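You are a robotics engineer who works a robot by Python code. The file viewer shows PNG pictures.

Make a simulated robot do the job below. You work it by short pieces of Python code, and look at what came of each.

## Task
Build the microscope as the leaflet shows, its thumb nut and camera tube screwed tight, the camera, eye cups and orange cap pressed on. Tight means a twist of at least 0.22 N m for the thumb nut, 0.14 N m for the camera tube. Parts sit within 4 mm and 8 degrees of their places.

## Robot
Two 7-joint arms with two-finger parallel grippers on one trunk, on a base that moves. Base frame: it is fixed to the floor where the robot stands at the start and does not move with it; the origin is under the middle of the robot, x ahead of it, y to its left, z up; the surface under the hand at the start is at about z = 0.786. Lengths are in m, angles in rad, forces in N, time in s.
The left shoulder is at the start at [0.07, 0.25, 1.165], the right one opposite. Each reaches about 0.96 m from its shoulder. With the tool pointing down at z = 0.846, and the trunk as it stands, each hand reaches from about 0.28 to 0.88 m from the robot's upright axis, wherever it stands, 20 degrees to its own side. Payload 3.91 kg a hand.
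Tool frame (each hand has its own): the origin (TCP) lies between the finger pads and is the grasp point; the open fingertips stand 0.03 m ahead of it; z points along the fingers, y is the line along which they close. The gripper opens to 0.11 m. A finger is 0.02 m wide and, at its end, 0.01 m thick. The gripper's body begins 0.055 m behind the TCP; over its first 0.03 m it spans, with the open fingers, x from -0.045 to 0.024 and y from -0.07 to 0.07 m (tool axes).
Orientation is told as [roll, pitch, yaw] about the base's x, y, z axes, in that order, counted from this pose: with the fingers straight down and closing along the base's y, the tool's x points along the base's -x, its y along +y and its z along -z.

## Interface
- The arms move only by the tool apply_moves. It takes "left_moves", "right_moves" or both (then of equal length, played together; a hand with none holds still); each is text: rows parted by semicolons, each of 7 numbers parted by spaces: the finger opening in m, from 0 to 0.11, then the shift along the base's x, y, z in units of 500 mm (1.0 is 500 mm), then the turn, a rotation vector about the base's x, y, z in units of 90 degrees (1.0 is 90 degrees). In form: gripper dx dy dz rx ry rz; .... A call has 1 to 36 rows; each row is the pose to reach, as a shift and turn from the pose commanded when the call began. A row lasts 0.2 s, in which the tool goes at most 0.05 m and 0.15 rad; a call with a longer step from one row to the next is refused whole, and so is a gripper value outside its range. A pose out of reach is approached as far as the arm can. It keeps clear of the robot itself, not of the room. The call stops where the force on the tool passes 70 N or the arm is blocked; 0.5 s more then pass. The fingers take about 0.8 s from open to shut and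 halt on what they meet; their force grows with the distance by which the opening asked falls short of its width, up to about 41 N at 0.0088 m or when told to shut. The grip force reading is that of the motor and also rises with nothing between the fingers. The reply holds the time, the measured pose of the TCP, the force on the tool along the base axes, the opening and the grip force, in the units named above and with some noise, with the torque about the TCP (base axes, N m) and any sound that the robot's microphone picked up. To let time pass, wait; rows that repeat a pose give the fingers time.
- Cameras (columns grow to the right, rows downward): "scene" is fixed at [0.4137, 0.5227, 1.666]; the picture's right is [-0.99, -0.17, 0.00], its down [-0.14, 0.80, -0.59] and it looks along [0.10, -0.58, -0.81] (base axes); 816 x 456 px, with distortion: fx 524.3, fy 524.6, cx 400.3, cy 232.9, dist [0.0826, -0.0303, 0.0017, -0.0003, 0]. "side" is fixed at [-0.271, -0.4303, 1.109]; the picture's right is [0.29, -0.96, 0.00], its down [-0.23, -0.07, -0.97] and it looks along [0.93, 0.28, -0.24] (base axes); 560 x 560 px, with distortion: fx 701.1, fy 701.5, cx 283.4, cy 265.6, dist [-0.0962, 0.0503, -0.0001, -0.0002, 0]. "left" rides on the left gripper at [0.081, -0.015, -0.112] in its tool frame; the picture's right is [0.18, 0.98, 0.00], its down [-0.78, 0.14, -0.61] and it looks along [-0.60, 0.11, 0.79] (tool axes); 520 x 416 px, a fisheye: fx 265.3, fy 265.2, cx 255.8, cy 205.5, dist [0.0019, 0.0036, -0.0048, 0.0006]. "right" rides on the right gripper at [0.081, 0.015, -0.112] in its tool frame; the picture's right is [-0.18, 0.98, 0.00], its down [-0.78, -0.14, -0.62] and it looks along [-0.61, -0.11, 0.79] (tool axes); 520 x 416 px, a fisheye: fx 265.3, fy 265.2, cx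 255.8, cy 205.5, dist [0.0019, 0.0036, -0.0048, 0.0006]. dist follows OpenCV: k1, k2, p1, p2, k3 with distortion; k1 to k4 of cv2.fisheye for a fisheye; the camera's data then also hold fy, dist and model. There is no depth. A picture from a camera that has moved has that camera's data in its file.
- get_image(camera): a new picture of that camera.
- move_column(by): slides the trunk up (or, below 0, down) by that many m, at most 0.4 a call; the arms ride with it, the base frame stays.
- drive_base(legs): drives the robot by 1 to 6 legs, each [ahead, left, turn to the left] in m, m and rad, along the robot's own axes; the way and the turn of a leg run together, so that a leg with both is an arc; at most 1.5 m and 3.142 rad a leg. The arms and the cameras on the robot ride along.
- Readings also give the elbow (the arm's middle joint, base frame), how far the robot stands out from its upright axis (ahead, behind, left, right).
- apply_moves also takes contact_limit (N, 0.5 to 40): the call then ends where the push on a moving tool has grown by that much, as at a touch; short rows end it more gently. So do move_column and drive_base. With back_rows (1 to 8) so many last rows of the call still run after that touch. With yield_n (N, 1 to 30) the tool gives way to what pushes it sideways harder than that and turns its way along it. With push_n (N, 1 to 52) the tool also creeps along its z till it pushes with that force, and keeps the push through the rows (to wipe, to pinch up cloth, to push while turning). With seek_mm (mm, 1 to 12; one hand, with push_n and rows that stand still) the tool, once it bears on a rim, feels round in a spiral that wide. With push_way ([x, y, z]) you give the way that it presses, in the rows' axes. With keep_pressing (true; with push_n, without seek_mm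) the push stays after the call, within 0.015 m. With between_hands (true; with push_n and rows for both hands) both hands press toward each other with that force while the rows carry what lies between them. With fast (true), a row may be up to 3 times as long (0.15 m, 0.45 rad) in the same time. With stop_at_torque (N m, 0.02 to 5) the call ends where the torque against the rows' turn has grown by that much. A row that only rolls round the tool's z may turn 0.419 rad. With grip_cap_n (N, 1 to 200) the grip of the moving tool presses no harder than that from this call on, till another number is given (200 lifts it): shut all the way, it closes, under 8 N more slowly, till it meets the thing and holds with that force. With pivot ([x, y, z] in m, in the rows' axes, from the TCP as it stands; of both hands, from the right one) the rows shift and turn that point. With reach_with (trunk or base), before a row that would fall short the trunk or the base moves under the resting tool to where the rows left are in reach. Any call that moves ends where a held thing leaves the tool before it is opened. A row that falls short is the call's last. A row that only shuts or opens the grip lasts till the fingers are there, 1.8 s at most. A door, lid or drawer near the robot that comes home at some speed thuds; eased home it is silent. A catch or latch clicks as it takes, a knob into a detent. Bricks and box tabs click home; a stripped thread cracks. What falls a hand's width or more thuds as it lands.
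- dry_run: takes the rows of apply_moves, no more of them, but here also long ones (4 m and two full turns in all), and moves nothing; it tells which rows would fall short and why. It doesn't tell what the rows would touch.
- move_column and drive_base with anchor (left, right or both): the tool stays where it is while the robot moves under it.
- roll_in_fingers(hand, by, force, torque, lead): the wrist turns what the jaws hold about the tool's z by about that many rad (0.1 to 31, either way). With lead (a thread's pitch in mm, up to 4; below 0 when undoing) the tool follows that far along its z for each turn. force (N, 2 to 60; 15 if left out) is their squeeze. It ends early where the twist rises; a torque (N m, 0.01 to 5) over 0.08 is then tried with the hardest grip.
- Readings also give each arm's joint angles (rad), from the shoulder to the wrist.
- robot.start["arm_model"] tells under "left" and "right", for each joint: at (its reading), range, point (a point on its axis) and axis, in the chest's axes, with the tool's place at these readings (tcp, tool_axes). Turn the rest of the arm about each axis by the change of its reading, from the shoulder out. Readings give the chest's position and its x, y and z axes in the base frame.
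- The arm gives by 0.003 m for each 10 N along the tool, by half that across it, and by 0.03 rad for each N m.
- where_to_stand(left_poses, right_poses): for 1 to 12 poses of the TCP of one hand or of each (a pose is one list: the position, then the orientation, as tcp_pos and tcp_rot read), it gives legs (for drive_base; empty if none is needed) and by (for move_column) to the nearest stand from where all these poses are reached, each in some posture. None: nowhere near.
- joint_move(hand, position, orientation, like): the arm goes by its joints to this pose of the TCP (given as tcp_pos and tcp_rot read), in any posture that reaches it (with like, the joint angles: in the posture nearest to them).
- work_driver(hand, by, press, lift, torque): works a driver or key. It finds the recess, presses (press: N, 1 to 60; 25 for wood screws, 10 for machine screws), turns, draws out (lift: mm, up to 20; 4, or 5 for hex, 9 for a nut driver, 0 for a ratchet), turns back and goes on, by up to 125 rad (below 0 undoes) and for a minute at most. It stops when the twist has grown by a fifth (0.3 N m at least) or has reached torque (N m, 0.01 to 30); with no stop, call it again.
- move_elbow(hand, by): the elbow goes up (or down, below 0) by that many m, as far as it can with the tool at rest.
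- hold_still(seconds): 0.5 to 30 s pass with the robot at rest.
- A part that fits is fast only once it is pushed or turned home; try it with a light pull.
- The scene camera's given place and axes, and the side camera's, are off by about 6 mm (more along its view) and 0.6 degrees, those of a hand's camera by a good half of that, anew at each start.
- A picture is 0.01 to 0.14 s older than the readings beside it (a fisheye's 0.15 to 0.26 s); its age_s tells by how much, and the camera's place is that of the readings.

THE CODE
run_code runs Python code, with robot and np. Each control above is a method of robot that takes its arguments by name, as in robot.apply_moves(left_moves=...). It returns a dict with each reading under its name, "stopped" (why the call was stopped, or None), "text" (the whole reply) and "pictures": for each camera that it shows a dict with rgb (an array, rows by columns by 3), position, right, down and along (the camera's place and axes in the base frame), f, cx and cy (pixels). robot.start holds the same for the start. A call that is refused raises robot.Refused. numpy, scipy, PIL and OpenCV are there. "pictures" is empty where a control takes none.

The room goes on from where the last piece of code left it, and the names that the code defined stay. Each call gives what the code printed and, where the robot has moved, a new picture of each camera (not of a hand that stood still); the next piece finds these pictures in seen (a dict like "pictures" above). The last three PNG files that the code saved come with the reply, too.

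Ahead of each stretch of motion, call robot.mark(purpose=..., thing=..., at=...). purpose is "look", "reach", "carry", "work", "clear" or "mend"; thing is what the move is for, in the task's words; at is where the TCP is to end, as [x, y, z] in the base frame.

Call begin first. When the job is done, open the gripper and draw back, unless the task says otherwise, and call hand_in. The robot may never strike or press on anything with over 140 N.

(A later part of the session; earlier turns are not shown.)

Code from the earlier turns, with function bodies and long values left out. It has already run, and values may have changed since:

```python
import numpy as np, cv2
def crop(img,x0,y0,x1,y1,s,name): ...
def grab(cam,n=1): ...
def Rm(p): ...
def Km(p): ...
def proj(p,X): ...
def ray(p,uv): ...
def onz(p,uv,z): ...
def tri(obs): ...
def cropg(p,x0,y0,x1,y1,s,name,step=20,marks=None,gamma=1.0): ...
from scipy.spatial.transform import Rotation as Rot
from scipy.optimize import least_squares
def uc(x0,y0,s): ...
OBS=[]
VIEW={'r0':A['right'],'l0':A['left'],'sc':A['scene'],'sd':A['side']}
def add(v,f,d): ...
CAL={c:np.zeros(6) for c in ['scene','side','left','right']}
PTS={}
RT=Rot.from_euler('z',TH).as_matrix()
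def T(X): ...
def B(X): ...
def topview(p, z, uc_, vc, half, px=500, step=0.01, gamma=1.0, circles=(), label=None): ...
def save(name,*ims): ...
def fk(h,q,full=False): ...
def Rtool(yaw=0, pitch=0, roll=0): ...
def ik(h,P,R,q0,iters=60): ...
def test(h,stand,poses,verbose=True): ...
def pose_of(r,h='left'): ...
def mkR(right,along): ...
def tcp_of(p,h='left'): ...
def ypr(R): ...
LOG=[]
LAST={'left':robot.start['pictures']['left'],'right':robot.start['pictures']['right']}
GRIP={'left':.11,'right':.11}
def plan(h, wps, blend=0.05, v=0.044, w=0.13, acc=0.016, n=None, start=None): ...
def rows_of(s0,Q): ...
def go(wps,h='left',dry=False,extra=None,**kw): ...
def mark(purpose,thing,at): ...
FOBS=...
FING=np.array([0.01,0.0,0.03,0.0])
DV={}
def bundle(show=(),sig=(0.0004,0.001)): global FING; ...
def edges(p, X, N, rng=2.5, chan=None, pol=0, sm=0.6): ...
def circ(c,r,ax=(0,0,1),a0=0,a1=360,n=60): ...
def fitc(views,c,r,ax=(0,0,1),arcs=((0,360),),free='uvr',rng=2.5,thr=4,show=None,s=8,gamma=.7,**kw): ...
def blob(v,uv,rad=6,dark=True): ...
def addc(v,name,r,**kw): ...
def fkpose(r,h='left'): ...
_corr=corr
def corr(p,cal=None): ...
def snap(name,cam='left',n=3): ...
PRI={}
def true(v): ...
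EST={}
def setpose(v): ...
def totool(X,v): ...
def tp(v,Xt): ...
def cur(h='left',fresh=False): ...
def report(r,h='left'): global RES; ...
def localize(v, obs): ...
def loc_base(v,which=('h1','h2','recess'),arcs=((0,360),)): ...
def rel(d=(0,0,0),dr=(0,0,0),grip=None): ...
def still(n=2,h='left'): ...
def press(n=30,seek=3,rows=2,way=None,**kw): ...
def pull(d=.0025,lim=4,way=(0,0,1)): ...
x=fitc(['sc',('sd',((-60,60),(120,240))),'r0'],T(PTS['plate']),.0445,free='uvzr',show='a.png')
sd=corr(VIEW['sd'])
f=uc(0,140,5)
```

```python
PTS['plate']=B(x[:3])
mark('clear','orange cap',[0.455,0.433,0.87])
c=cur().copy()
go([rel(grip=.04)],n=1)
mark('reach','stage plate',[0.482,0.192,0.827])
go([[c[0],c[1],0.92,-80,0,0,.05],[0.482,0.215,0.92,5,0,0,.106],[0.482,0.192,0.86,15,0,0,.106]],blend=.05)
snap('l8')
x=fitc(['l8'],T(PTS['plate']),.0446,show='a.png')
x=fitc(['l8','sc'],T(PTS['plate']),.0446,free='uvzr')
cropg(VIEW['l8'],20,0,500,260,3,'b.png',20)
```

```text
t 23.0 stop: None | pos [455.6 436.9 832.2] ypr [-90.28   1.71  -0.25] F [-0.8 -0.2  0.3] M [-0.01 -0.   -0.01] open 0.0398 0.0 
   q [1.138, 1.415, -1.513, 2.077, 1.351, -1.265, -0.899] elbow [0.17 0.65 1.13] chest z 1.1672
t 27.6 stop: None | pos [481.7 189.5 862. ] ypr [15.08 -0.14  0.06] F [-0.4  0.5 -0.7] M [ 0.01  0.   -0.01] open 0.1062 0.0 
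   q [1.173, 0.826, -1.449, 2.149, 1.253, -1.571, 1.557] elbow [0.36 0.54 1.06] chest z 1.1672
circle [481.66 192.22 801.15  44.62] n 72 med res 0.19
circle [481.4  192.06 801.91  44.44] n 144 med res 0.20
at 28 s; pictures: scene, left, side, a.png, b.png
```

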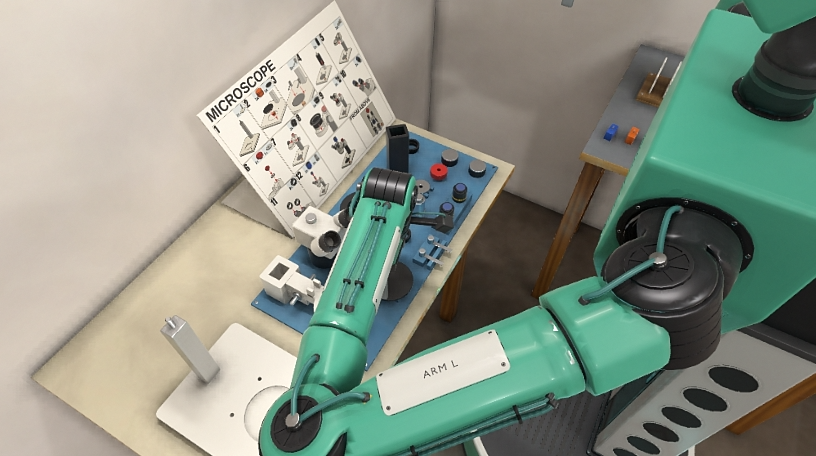

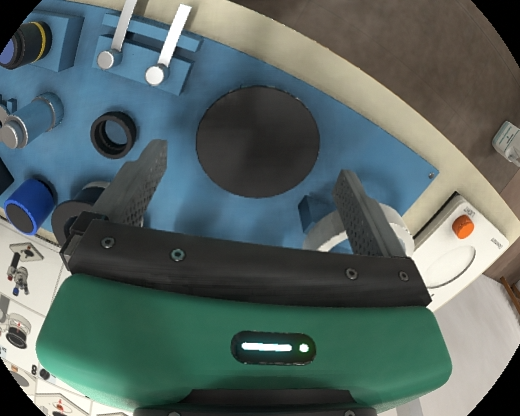

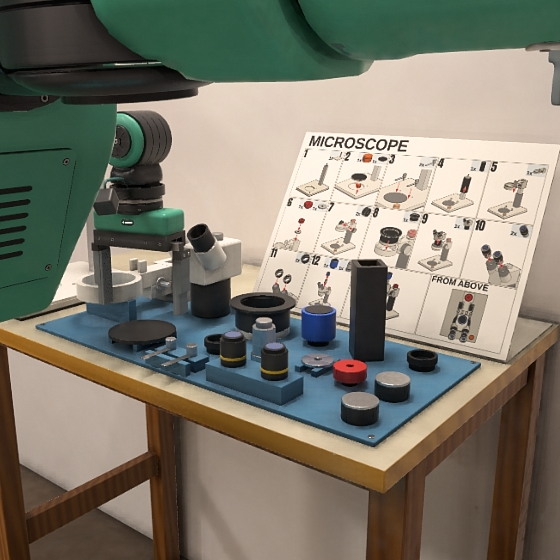

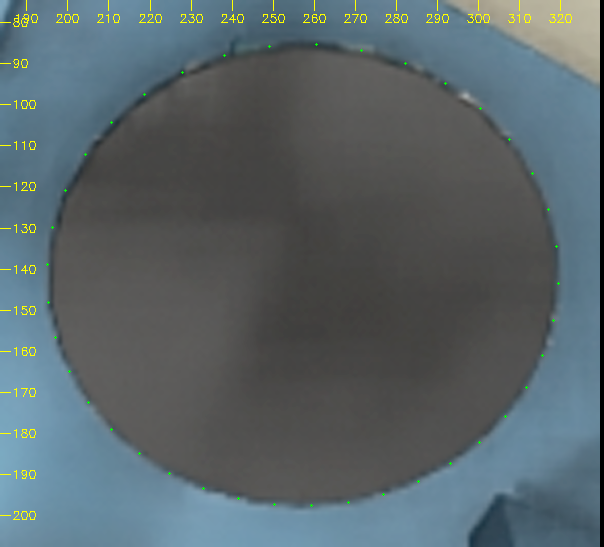

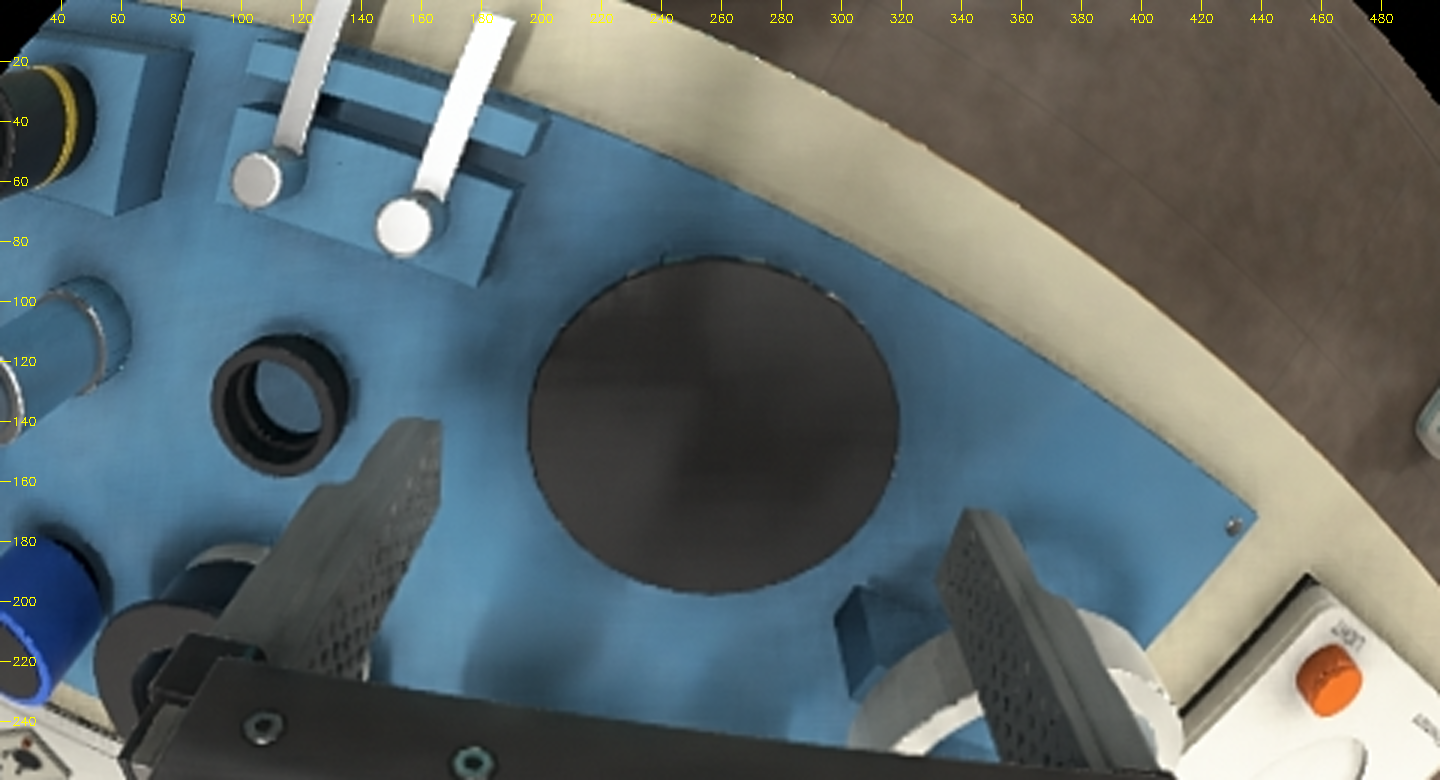

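```python
f=uc(20,0,3)
def loc_pts(v,d):
    ob=[]
    for n,s in d.items():
        if isinstance(s,dict):
            x=fitc([v],T(PTS[n]),**s); u=proj(corr(VIEW[v]),B(x[:3]))[0]
        else: u=s
        OBS[:]=[o for o in OBS if not(o[0]==v and o[1]==n)]; OBS.append((v,n,np.array(u))); ob.append((T(PTS[n]),u))
    localize(v,ob)
OBS[:]=[o for o in OBS if o[1] not in('plate','tR','tL')]
x=fitc(['sc'],T(PTS['plate']),.0446); OBS.append(('sc','plate',proj(corr(VIEW['sc']),B(x[:3]))[0]))
x=fitc([('sd',((-60,60),(120,240)))],T(PTS['plate']),.0446); OBS.append(('sd','plate',proj(corr(VIEW['sd']),B(x[:3]))[0]))
loc_pts('l8',dict(clip1=f(256,181),clip2=f(403,227),sC=f(1233,526),plate=dict(r=.0446)))
# bundle with the mean-of-readings prior
import inspect
def bundle(show=(),sig=(0.0006,0.001)):
    global FING
    names=sorted({n for v,n,u in OBS if sum(1 for o in OBS if o[1]==n)>1})
    X0=[PTS[n] if n in PTS else tri([(corr(VIEW[v]),u) for v,m,u in OBS if m==n])[0] for n in names]
    cams=list(CAL); vs=[v for v in VIEW if any(o[0]==v for o in OBS)]; hv=[v for v in vs if VIEW[v]['cam'] in('left','right')]
    ob={v:[(names.index(n),u) for vv,n,u in OBS if vv==v and n in names] for v in vs}
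    n0=28+6*len(hv); TP={f[1]:tcp_of(VIEW[f[1]]) for f in FOBS}
    def res(x):
        cal={c:x[6*i:6*i+6] for i,c in enumerate(cams)}; F=x[24:28]; dv={v:x[28+6*i:34+6*i] for i,v in enumerate(hv)}; X=x[n0:].reshape(-1,3); r=[]
        for v in vs:
            o=ob[v]
            if o: r.append(((proj(_corr(VIEW[v],cal[VIEW[v]['cam']]+dv.get(v,0)),X[[a for a,b in o]])-np.array([b for a,b in o]))/0.25).ravel())
        for v,l,sx,sy,u in FOBS:
            P,R=TP[l]; r.append((proj(_corr(VIEW[v],cal[VIEW[v]['cam']]),B(P+R@[sx*F[0],sy*(VIEW[l]['grip']/2+F[1]),F[2]]))[0]-u)/(0.4 if v==l else 1.))
        r.append((F-[.01,0,.03,0])/[.001,.0007,.0005,.001])
        for v in hv: r.append((dv[v]-np.r_[PRI.get(v,np.zeros(3)),0,0,0])/np.repeat(sig,3)/(4 if v in('l0','r0') else 1))
        for c in cams:
            s=1 if c in('scene','side') else 0.55
            r.append(cal[c]/(s*np.array([.004,.004,.007,.006,.006,.006])))
        return np.concatenate(r)
    s=least_squares(res,np.r_[np.concatenate([CAL[c] for c in cams]),FING,np.concatenate([DV.get(v,np.zeros(6)) for v in hv]),np.ravel(X0)],loss='soft_l1',x_scale=1e-3,max_nfev=12)
    for i,c in enumerate(cams): CAL[c]=s.x[6*i:6*i+6]
    print({c:(np.round(CAL[c][:3]*1000,1),np.round(np.degrees(CAL[c][3:]),2)) for c in cams})
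    FING=s.x[24:28]; print('fing',FING*1000,'cost',s.cost)
    for i,v in enumerate(hv): DV[v]=s.x[28+6*i:34+6*i]
    for n,X in zip(names,s.x[n0:].reshape(-1,3)):
        PTS[n]=X
        if show=='all' or n in show: print(n,np.round(T(X)*1000,1),'max res %.1f'%max(np.abs(proj(corr(VIEW[v]),X)[0]-u).max() for v,m,u in OBS if m==n))
for v,r in (('l1',LOG[0]),('l2',LOG[1]),('l3',LOG[2]),('l4',LOG[3])): PRI[v]=Rm(VIEW[v])@(np.array(r['left_tcp_pos'])-B(tcp_of(VIEW[v])[0]))/2
bundle(('plate','clip1','clip2','h1','h2','recess','sC','sA')); print(setpose('l8'))
pl=T(PTS['plate'])
go([[pl[0],pl[1],pl[2]-.0042+.0303,15,0,0,.1]],acc=.01)
snap('l9'); loc_pts('l9',dict(plate=dict(r=.0446,arcs=((-45,75),(135,255))),clip2=dict(r=.006),clip1=dict(r=.006)))
print(totool(pl,'l9')*1000)
cropg(VIEW['l9'],140,60,380,250,5,'a.png',20,gamma=.7)
```

```text
circle [482.08 191.65 801.15  44.47] n 72 med res 0.11
circle [481.67 191.86 801.15  44.38] n 46 med res 0.11
circle [481.66 192.22 801.15  44.62] n 72 med res 0.19
loc l8 [481.7 189.2 862.8] [15.06 -0.05  0.07] res [-0.  -0.   0.1  0.2  0.8 -0.  -0.3 -0. ]
{'scene': (array([ 3.3, -2.6, -1.1]), array([-0.01,  0.08,  0.01])), 'side': (array([-1. ,  2.8,  2.3]), array([-0.17, -0.1 , -0.26])), 'left': (array([0.1, 0.5, 2.7]), array([-0.19,  0.42, -0.05])), 'right': (array([ 1.1,  2.9, -7.9]), array([ 0.03, -0.06,  0.1 ]))}
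fing [ 9.7333  1.0356 30.0887 -0.    ] cost 56.44801865649265
clip1 [457.2  74.9 813.3] max res 0.2
clip2 [457.1 110.8 813.2] max res 0.2
h1 [572.3 468.6 798. ] max res 0.3
h2 [572.4 536.4 797.9] max res 0.2
plate [481.9 192.7 800.5] max res 0.1
recess [516.6 502.5 797.7] max res 0.1
sA [ 435.4 -188.8  786. ] max res 0.3
sC [434.8 354.5 786.7] max res 0.2
[ 0.4814  0.1896  0.8624 15.067  -0.06    0.0624]
t 29.0 stop: None | pos [482.6 196.  823.3] ypr [15.07  0.27  0.14] F [-0.5  0.8  0.1] M [-0.01 -0.03  0.01] open 0.0998 0.0 
   q [1.112, 0.831, -1.48, 2.112, 1.173, -1.515, 1.531] elbow [0.35 0.54 1.04] chest z 1.1672
circle [481.51 192.81 800.52  44.84] n 47 med res 0.21
circle [456.43 111.38 813.22   5.88] n 72 med res 0.10
circle [456.39  75.68 813.34   5.97] n 70 med res 0.10
loc l9 [482.8 195.8 823.9] [15.15  0.31  0.09] res [ 0.1 -0.2  0.   0.  -0.1  0.2]
[ 1.8392 -2.7898 23.3143]
at 29 s; pictures: scene, left, side, a.png
```

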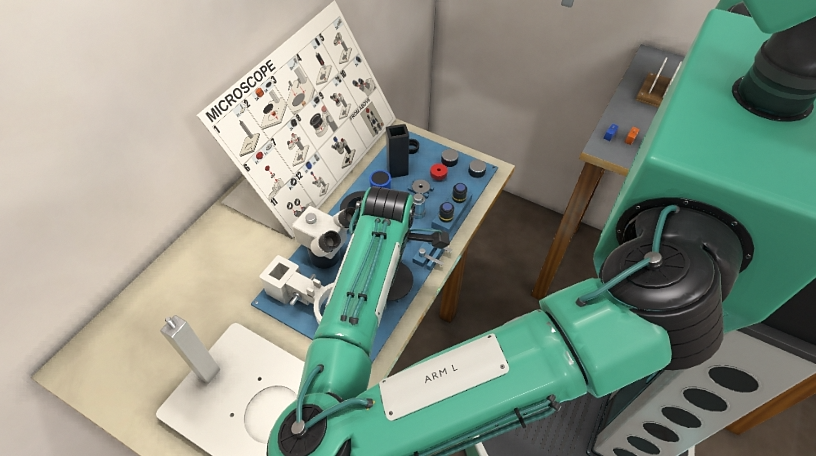

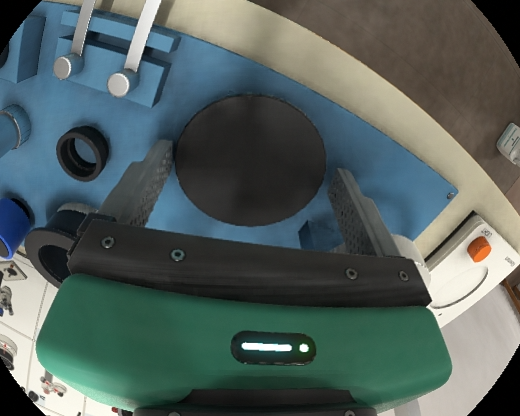

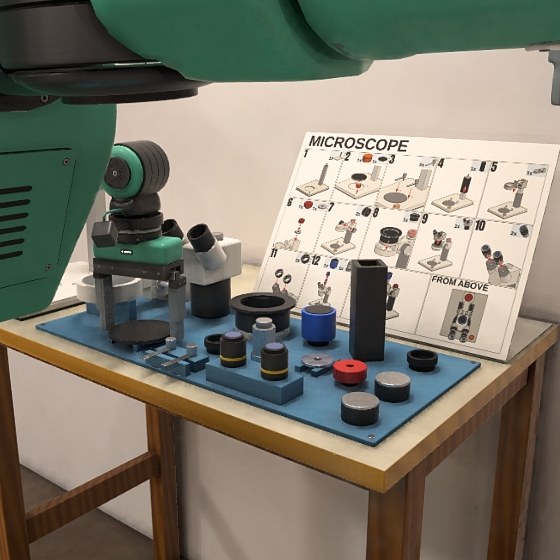

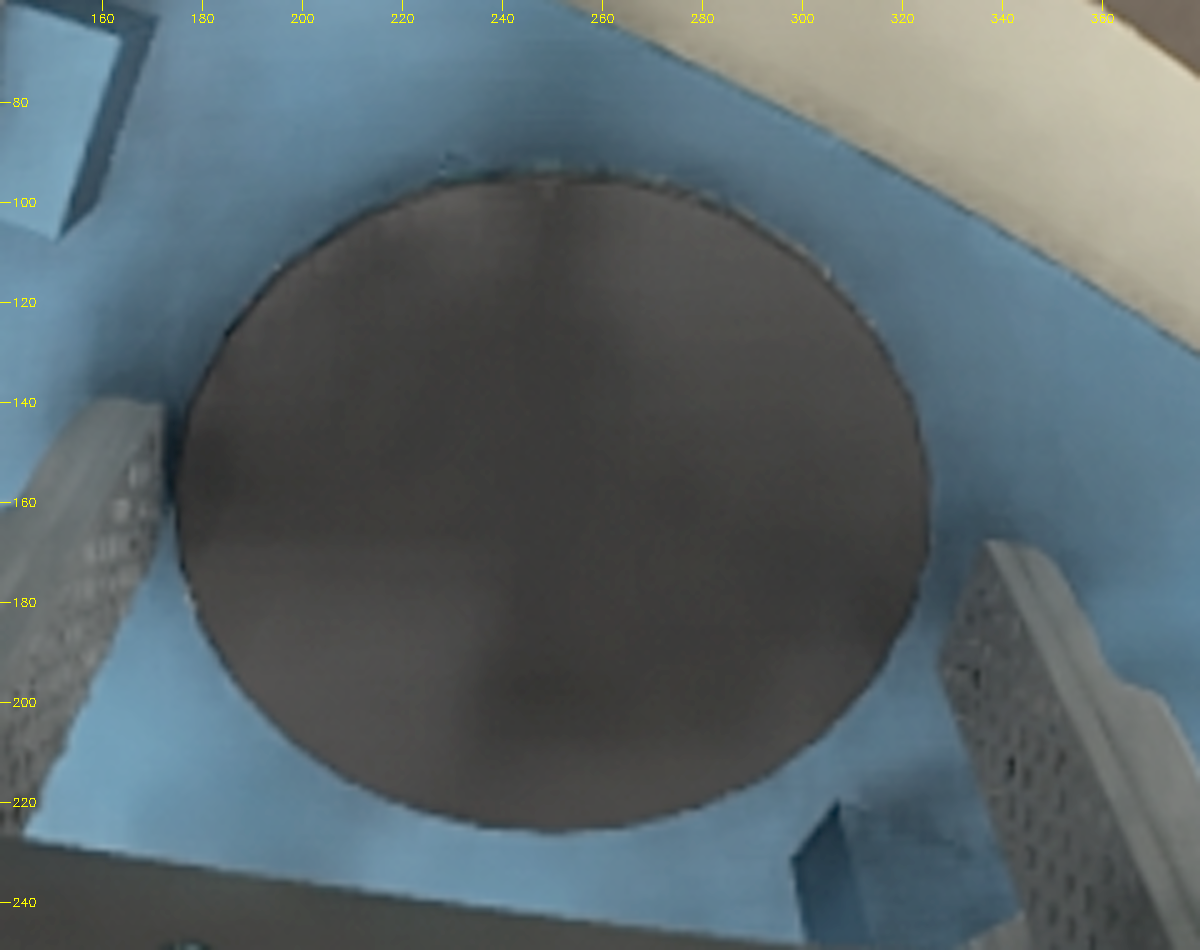

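```python
CMD=np.array([.4825,.1951,.8242,15,0.1,0])
def go(wps,h='left',dry=False,extra=None,**kw):
    global CMD
    pk={k:kw.pop(k) for k in('blend','v','w','acc','n') if k in kw}
    s0,Q=plan(h,wps,start=CMD,**pk)
    if extra is not None: Q=np.vstack([Q]+[np.r_[Q[-1,:6],g] for g in extra])
    if dry: print(len(Q),'rows;',robot.dry_run(**{h+'_moves':rows_of(s0,Q)})['text']); return
    r=robot.apply_moves(**{h+'_moves':rows_of(s0,Q)},**kw); GRIP[h]=Q[-1,6]
    report(r,h); CMD=Q[-1,:6].copy() if not r['stopped'] else cur().copy()
    if not r['stopped']: print('   lag',np.round((cur()-CMD)*[1e3,1e3,1e3,1,1,1],1))
    return r
def rel(d=(0,0,0),dr=(0,0,0),grip=None):
    c=CMD.copy(); c[:3]+=d; c[3:]+=dr
    return np.r_[c,GRIP['left'] if grip is None else grip]
def press(n=30,seek=3,rows=2,way=None,**kw):
    global CMD
    if seek: kw['seek_mm']=seek
    if way is not None: kw['push_way']=[float(x) for x in B(way)]
    r=report(robot.apply_moves(left_moves=still(rows),push_n=n,**kw)); CMD=cur().copy(); return r
go([[pl[0],pl[1],.8264,15,0,0,.097]],extra=[0.0])
snap('l10'); loc_pts('l10',dict(clip2=dict(r=.006),clip1=dict(r=.006),sC=blob('l10',proj(corr(VIEW['l10']),PTS['sC'])[0],rad=5)))
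x=fitc(['l10'],pl,.0446,arcs=((-45,75),(135,255)),show='a.png'); PLT=totool(x,'l10'); print(PLT*1000)
```

```text
t 30.1 stop: None | pos [481.1 193.  825.8] ypr [15.08 -0.38  0.1 ] F [-0.  -0.2  2. ] M [-0.02 -0.02 -0.01] open 0.0876 41.1 
   q [1.114, 0.826, -1.477, 2.112, 1.185, -1.522, 1.532] elbow [0.35 0.54 1.04] chest z 1.1672
   lag [-0.8  0.3 -0.6  0.1 -0.4  0.1]
circle [456.17 110.76 813.22   5.88] n 71 med res 0.10
circle [456.27  74.91 813.34   5.94] n 71 med res 0.10
loc l10 [481.6 193.3 826.2] [15.22 -0.34  0.02] res [-0.   0.1  0.   0.   0.1 -0.1]
circle [481.8  193.1  800.52  44.84] n 48 med res 0.10
[-0.3332 -0.2625 25.7053]
at 30 s; pictures: scene, left, side, a.png
```

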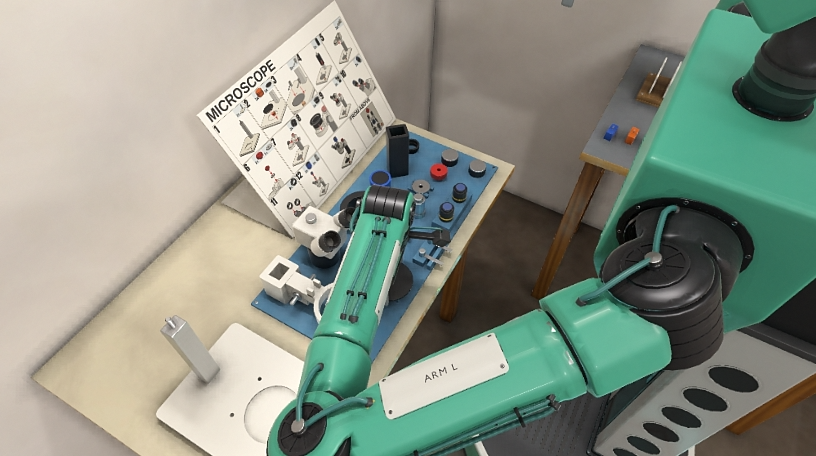

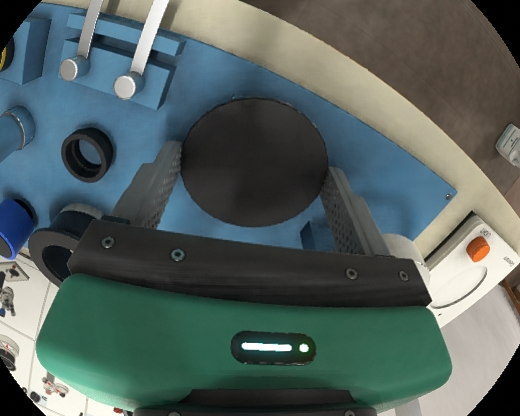

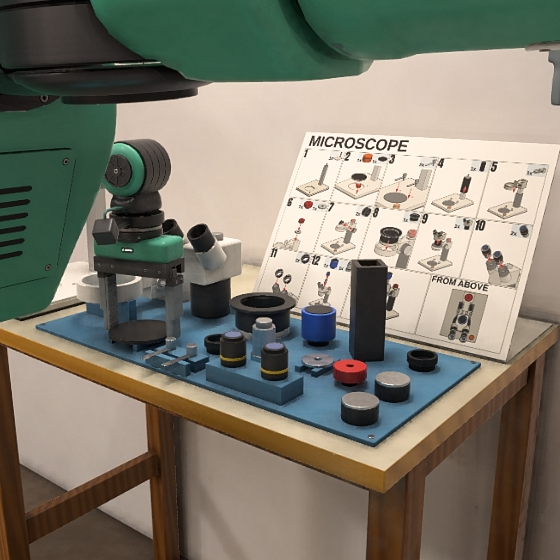

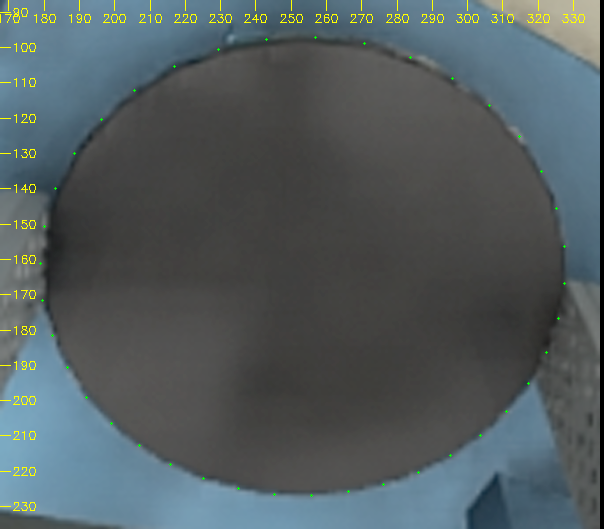

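```python
rc=T(PTS['recess'])
def at(target,Xt,y):   # TCP pose that puts tool point Xt on target
    return np.r_[np.array(target)-Rtool(*y)@np.array(Xt),y]
tg=at(rc+[0,0,.0045+.012],PLT,(15,0,0)); print(tg)
mark('carry','stage plate',tg-[0,0,.012,0,0,0])
go([[.480,.193,.915,15,0,0],[tg[0],.47,.915,15,0,0],[tg[0],tg[1],.87,15,0,0],tg],blend=[.035,.05,.02],acc=.013)
snap('l11')
cropg(VIEW['l11'],110,50,400,250,5,'a.png',20,marks=[proj(corr(VIEW['l11']),B(circ(rc,.0457)[0]))])
```

```text
[ 0.5162  0.5026  0.8399 15.      0.      0.    ]
t 33.6 stop: None | pos [515.4 503.7 840.5] ypr [15.04 -0.03 -0.02] F [ 0.5 -0.1 -0.7] M [0.03 0.   0.04] open 0.0876 41.3 
   q [1.11, 1.37, -1.403, 1.834, 1.405, -1.318, 0.728] elbow [0.18 0.65 1.13] chest z 1.1674
   lag [-0.7  1.   0.6  0.  -0.  -0. ]
at 34 s; pictures: scene, left, side, a.png
```

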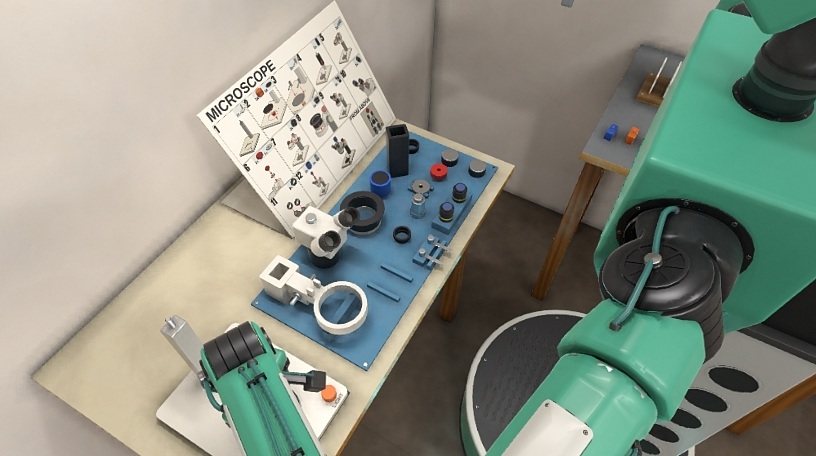

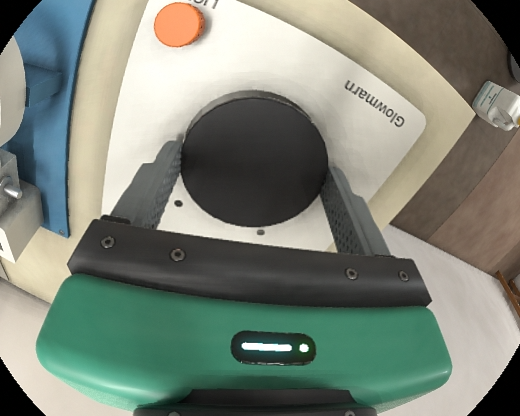

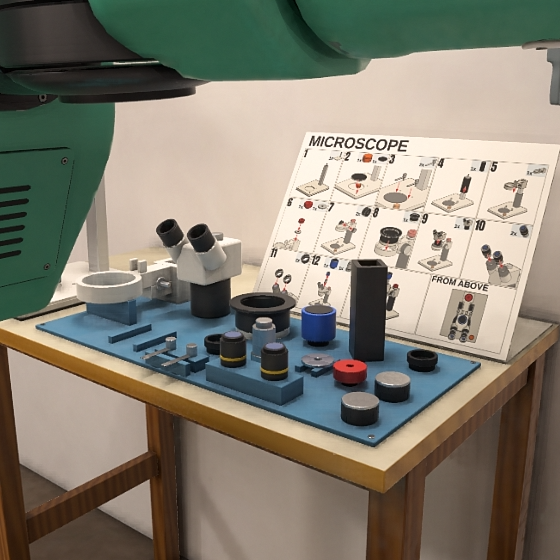

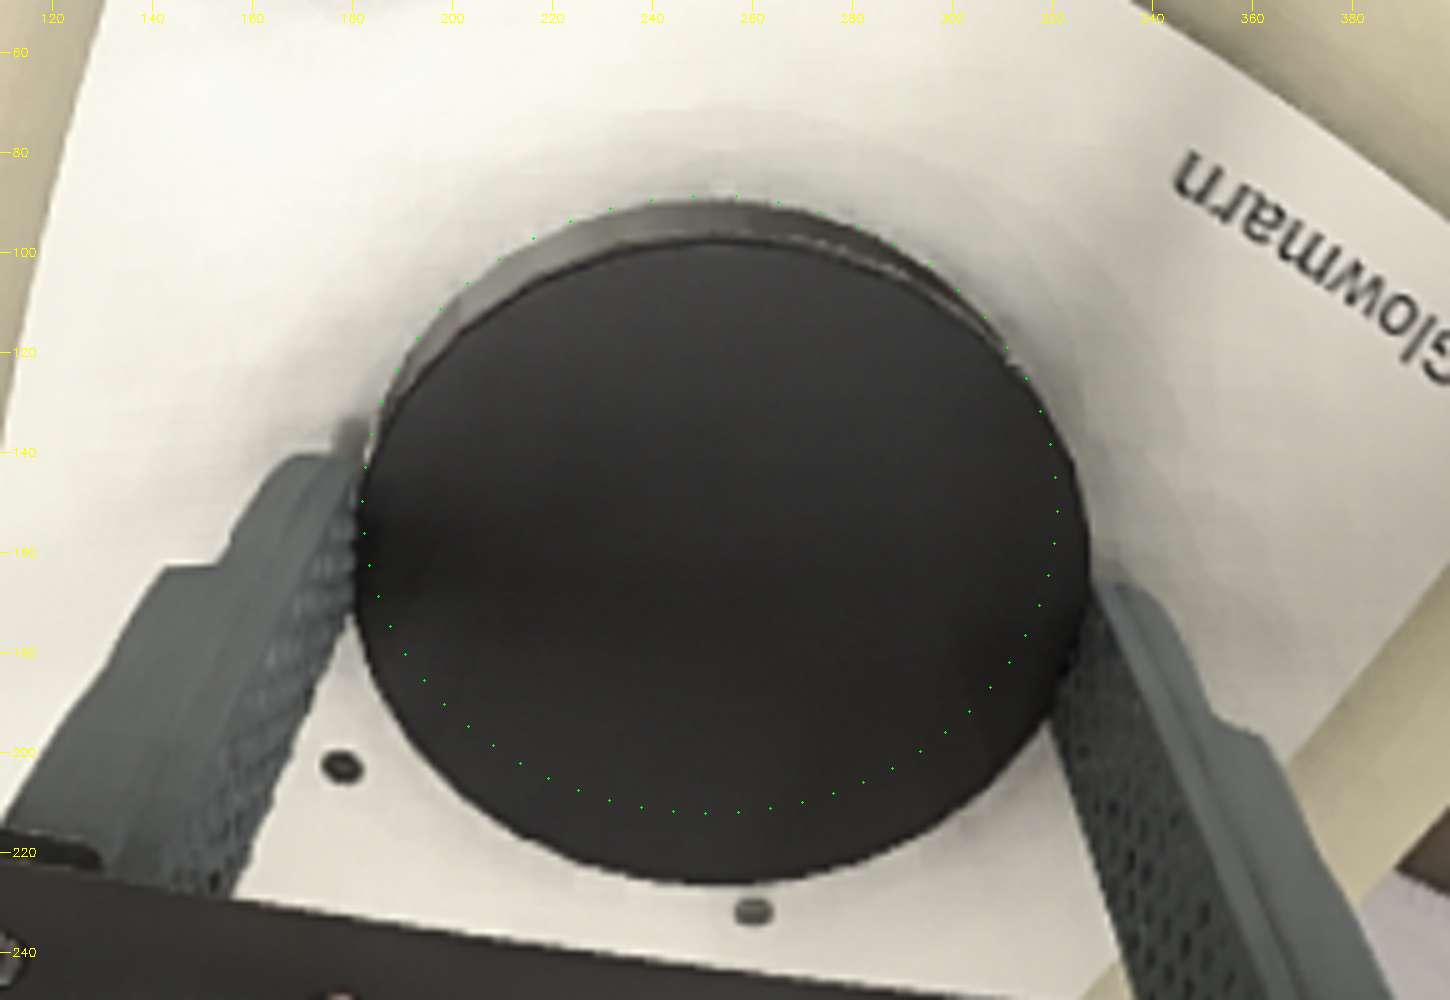

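```python
def hole(v,n,rad=6): return blob(v,proj(corr(VIEW[v]),PTS[n])[0],rad=rad)
def loc_h(v,rad=6): loc_pts(v,dict(h1=hole(v,'h1',rad),h2=hole(v,'h2',rad)))
loc_pts('l11',dict(h1=blob('l11',(178,203),6),h2=blob('l11',(260,231.7),4)))
fitc(['l11'],rc,.0457,arcs=((140,250),),free='uv',pol=1,rng=1.5)
x=fitc(['l11'],tp('l11',PLT),.0448,arcs=((-55,90),),free='uv'); print(totool(x,'l11')*1000)
x=fitc(['l11'],tp('l11',PLT),.0448,arcs=((-55,90),(135,255)),rng=1.2,pol=1); print(totool(x,'l11')*1000)
print('plate minus recess',(x[:3]-rc)*1000, 'cmd',CMD)
```

```text
loc l11 [515.2 503.7 839.9] [15.05 -0.02  0.03] res [ 0.1 -0.1 -0.1  0.1]
circle [516.48 502.65 797.71  45.7 ] n 21 med res 0.10
circle [515.66 503.71 814.15  44.8 ] n 29 med res 0.10
[-0.5064 -0.1087 25.6987]
circle [515.57 503.61 814.15  44.87] n 52 med res 0.11
[-0.391  -0.1844 25.6987]
plate minus recess [-1.012   1.1363 16.4452] cmd [ 0.5162  0.5026  0.8399 15.      0.      0.    ]
at 34 s; pictures: none, as the robot has not moved
```

```python
go([rel((.0006,-.0007,-.008)),rel((.0006,-.0007,-.0135))],contact_limit=3,v=.006)
snap('l12'); loc_pts('l12',dict(h1=hole('l12','h1',5),h2=hole('l12','h2',4)))
print('plate minus recess',(tp('l12',[-.0004,-.0002,.0257])-rc)*1000)
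cropg(VIEW['l12'],110,50,400,250,5,'a.png',20,marks=[proj(corr(VIEW['l12']),B(circ(rc,.0457)[0]))])
```

```text
t 35.1 stop: stopped in row 3 (left hand): the force on the tool changed by as much as was asked; the commanded pose now lies on the row's line, as far along as the tool got | pos [515.6 501.7 828.1] ypr [15.05 -0.05 -0.01] F [-0.1 -0.4  0.2] M [0.02 0.01 0.02] open 0.0876 40.4 
   q [1.091, 1.356, -1.408, 1.822, 1.393, -1.299, 0.733] elbow [0.19 0.65 1.12] chest z 1.1674
   > stopped in row 3 (left hand): the force on the tool changed by as much as was asked; the commanded pose now lies on the row's line, as far along as the tool got
loc l12 [516.  501.8 828. ] [15.08 -0.05  0.02] res [ 0.   0.5 -0.  -0.4]
plate minus recess [-0.1255 -0.7265  4.5504]
at 35 s; pictures: scene, left, side, a.png
```

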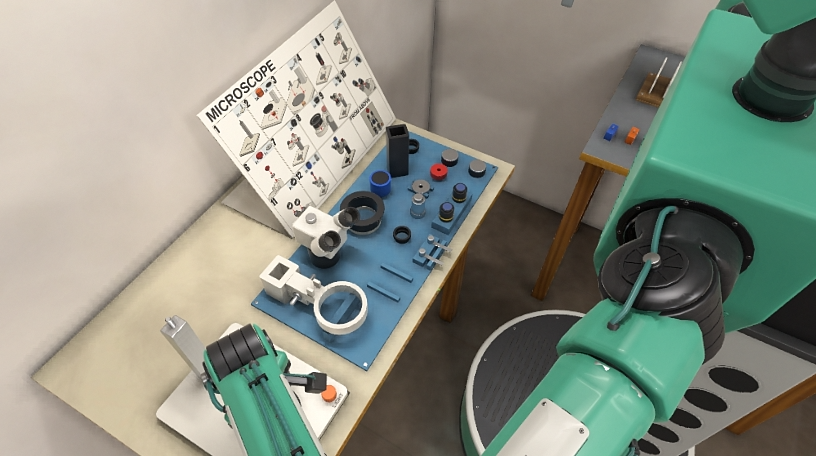

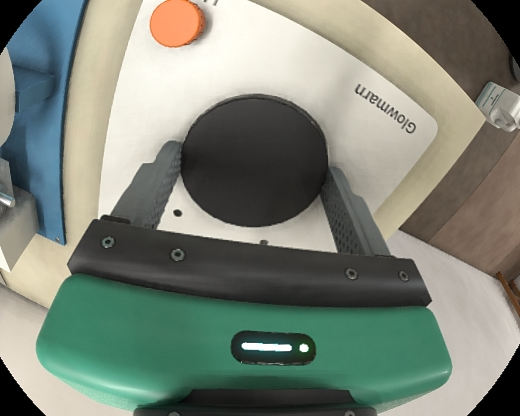

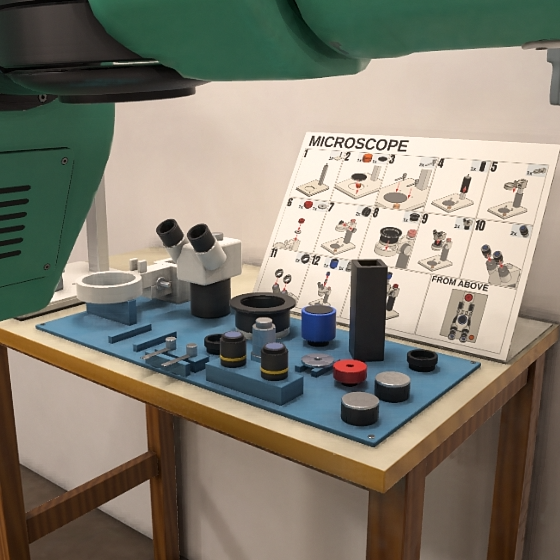

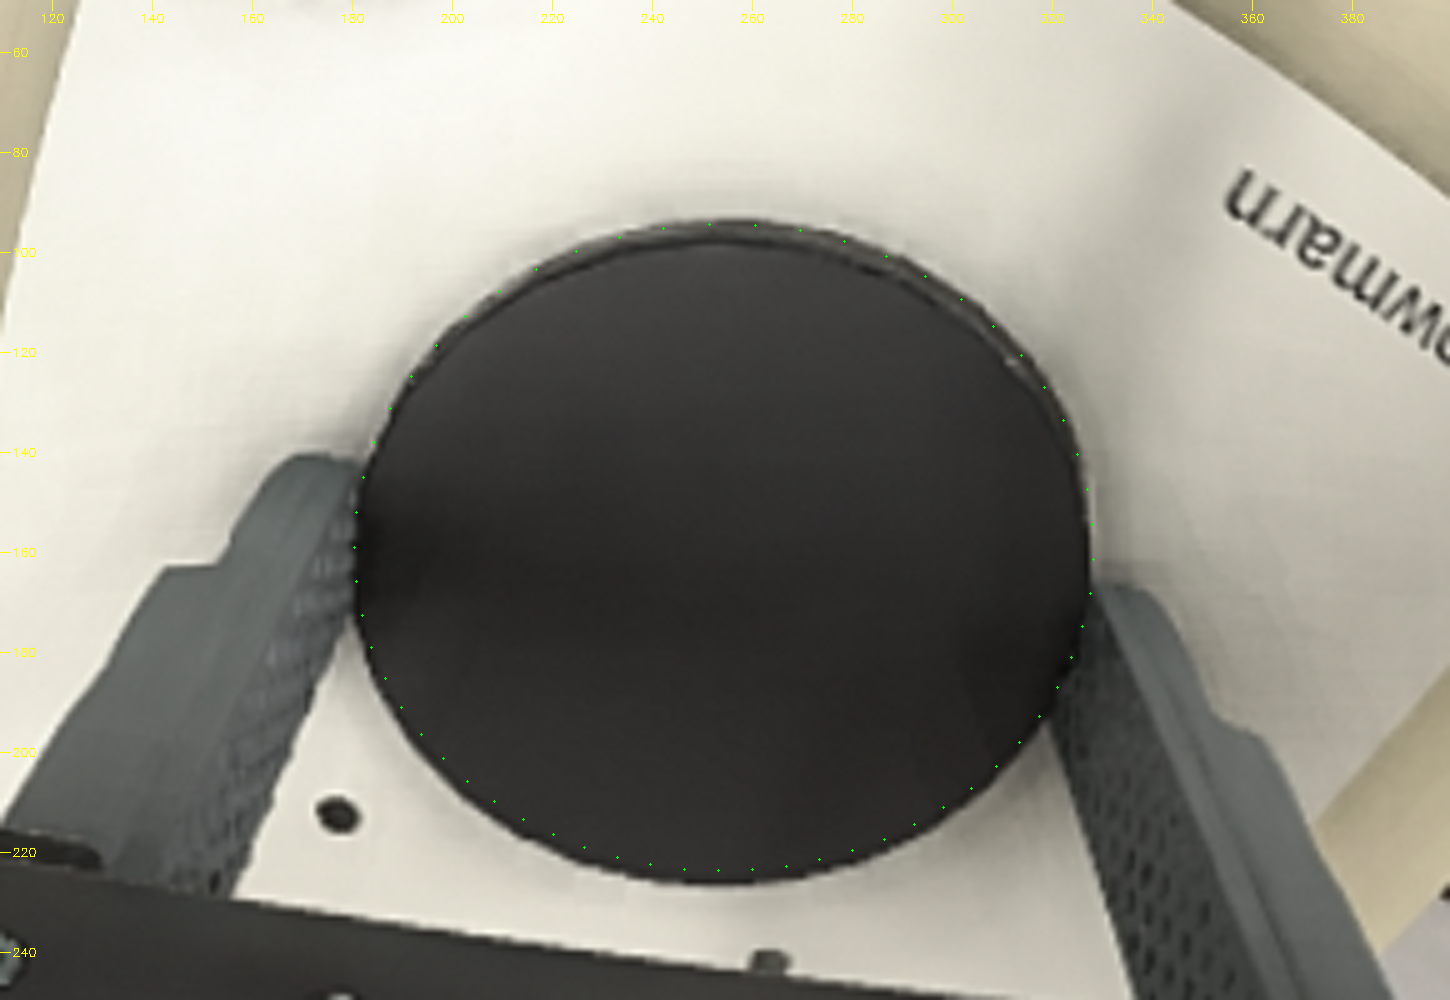

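```python
o=fitc(['l11'],[.4549,.433,.8128],.0115,rng=3,show='a.png'); PTS['ocap']=B(o[:3])
OBS[:]=[q for q in OBS if q[0]!='l12']
loc_pts('l12',dict(h1=hole('l12','h1',5),ocap=dict(r=o[3],rng=3)))
x=fitc(['l12'],rc,.0457,arcs=((120,250),),free='uv',pol=1,rng=1.5)
print('plate minus recess',(tp('l12',[-.0004,-.0002,.0257])-rc)*1000,(tp('l12',[-.0004,-.0002,.0257])-x[:3])*1000)
```

```text
circle [454.77 432.45 812.8   11.69] n 61 med res 0.22
circle [454.24 432.35 812.8   11.6 ] n 58 med res 0.19
loc l12 [516.6 501.9 827.9] [15.08 -0.04  0.04] res [ 0. -0. -0.  0.]
circle [516.45 502.62 797.71  45.7 ] n 26 med res 0.13
plate minus recess [ 0.3943 -0.6361  4.5131] [ 0.5258 -0.7804  4.5131]
at 35 s; pictures: a.png
```

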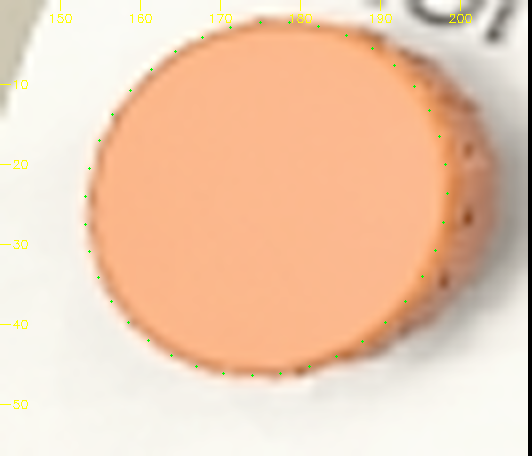

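```python
CMD=np.array([.5168,.5019,.828,15,0,0])
go([rel((-.0005,.0007,.0002))],n=2,extra=[0.0,0.098])
snap('l13'); loc_pts('l13',dict(h1=hole('l13','h1',5),ocap=dict(r=o[3],rng=3)))
x=fitc(['l13'],rc+[0,0,.001],.0448,arcs=((-55,80),(125,250)),rng=2.5,pol=1)
cropg(VIEW['l13'],110,50,400,250,5,'a.png',20,marks=[proj(corr(VIEW['l13']),B(circ(rc,.0457)[0]))],gamma=.7)
```

```text
t 36.2 stop: None | pos [515.3 502.  828.8] ypr [15.04 -0.13  0.02] F [0.9 0.1 0.8] M [ 0.   -0.04  0.  ] open 0.0978 0.1 
   q [1.091, 1.358, -1.408, 1.82, 1.395, -1.299, 0.73] elbow [0.19 0.65 1.12] chest z 1.1674
   lag [-1.  -0.6  0.6  0.  -0.1  0. ]
circle [453.78 431.08 812.8   11.68] n 57 med res 0.19
loc l13 [516.4 503.1 828.2] [15.04 -0.19  0.11] res [-0.   0.   0.1  0. ]
circle [516.05 502.45 798.71  45.41] n 52 med res 0.10
at 36 s; pictures: scene, left, side, a.png
```

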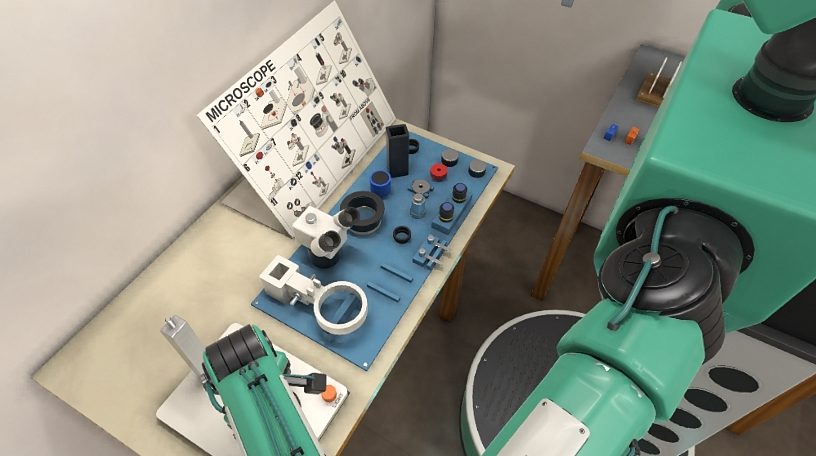

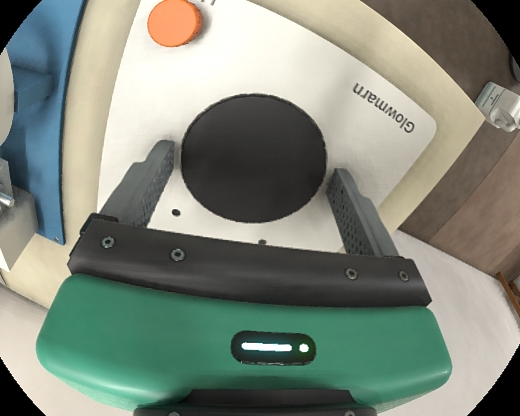

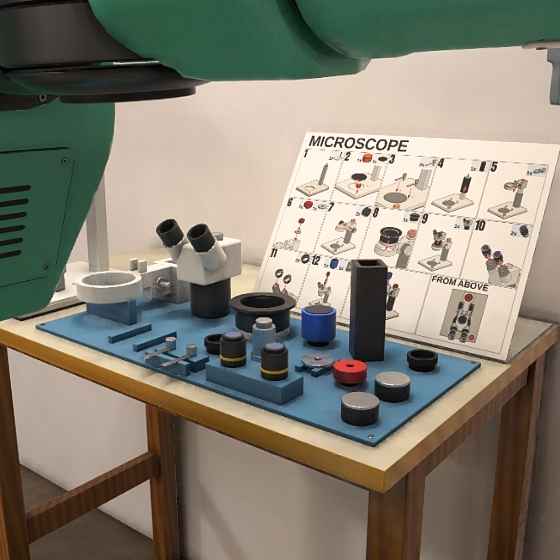

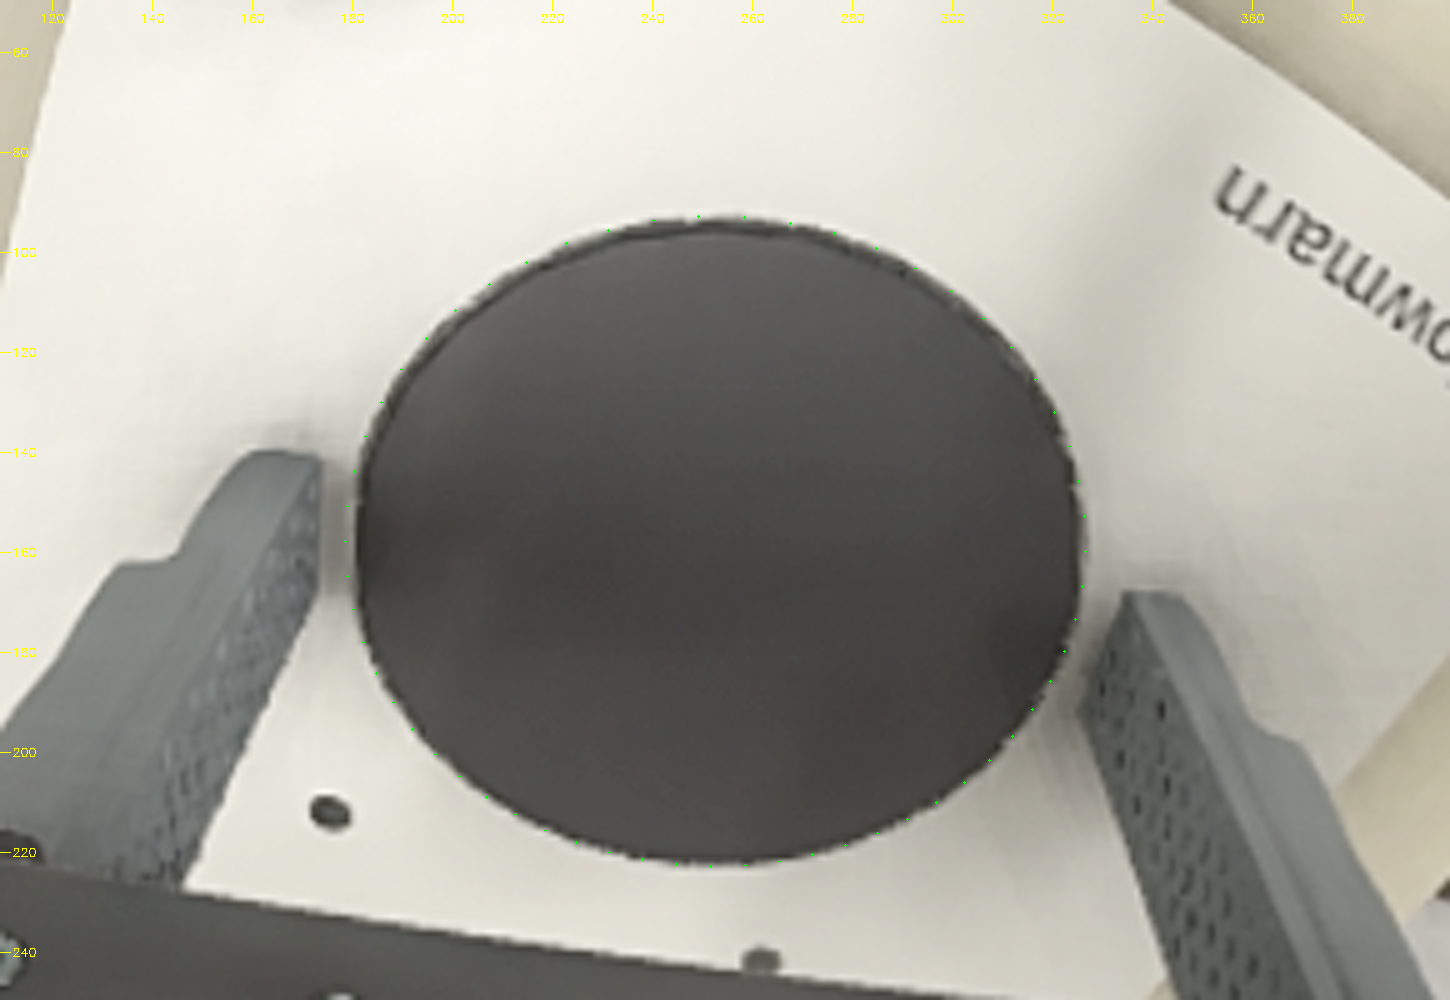

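```python
save('b.png',*[topview(VIEW[v],0.8015,0.432,0.093,0.045,520,0.01) for v in('l8','l10','sc')])
c2=T(PTS['clip2'])
mark('reach','stage clip',[c2[0],c2[1],.8337])
go([[.514,.502,.925,12,0,0,.085],[c2[0],c2[1]+.02,.925,0,0,0,.028],[c2[0],c2[1],.87,0,0,0,.028],[c2[0],c2[1],.8337,0,0,0,.028]],blend=[.05,.04,.02],acc=.012,extra=[.028])
snap('l14'); loc_pts('l14',dict(clip2=dict(r=.006),clip1=dict(r=.006)))
cropg(VIEW['l14'],150,50,350,230,5,'a.png',20)
```

```text
t 40.7 stop: None | pos [458.3 111.4 832.3] ypr [-0.02 -0.05  0.28] F [-0.3 -0.  -0.6] M [ 0.02  0.02 -0.01] open 0.0277 0.2 
   q [1.131, 0.623, -1.506, 2.122, 1.166, -1.593, 1.47] elbow [0.4  0.48 1.03] chest z 1.1655
   lag [ 1.3  0.5 -1.4 -0.  -0.1  0.3]
circle [455.94 111.35 813.22   6.27] n 72 med res 0.11
circle [455.92  75.65 813.34   6.23] n 72 med res 0.28
loc l14 [459.1 110.7 833.1] [-0.1   0.02  0.26] res [ 0.1 -0.1 -0.1  0.1]
at 41 s; pictures: scene, left, side, b.png, a.png
```

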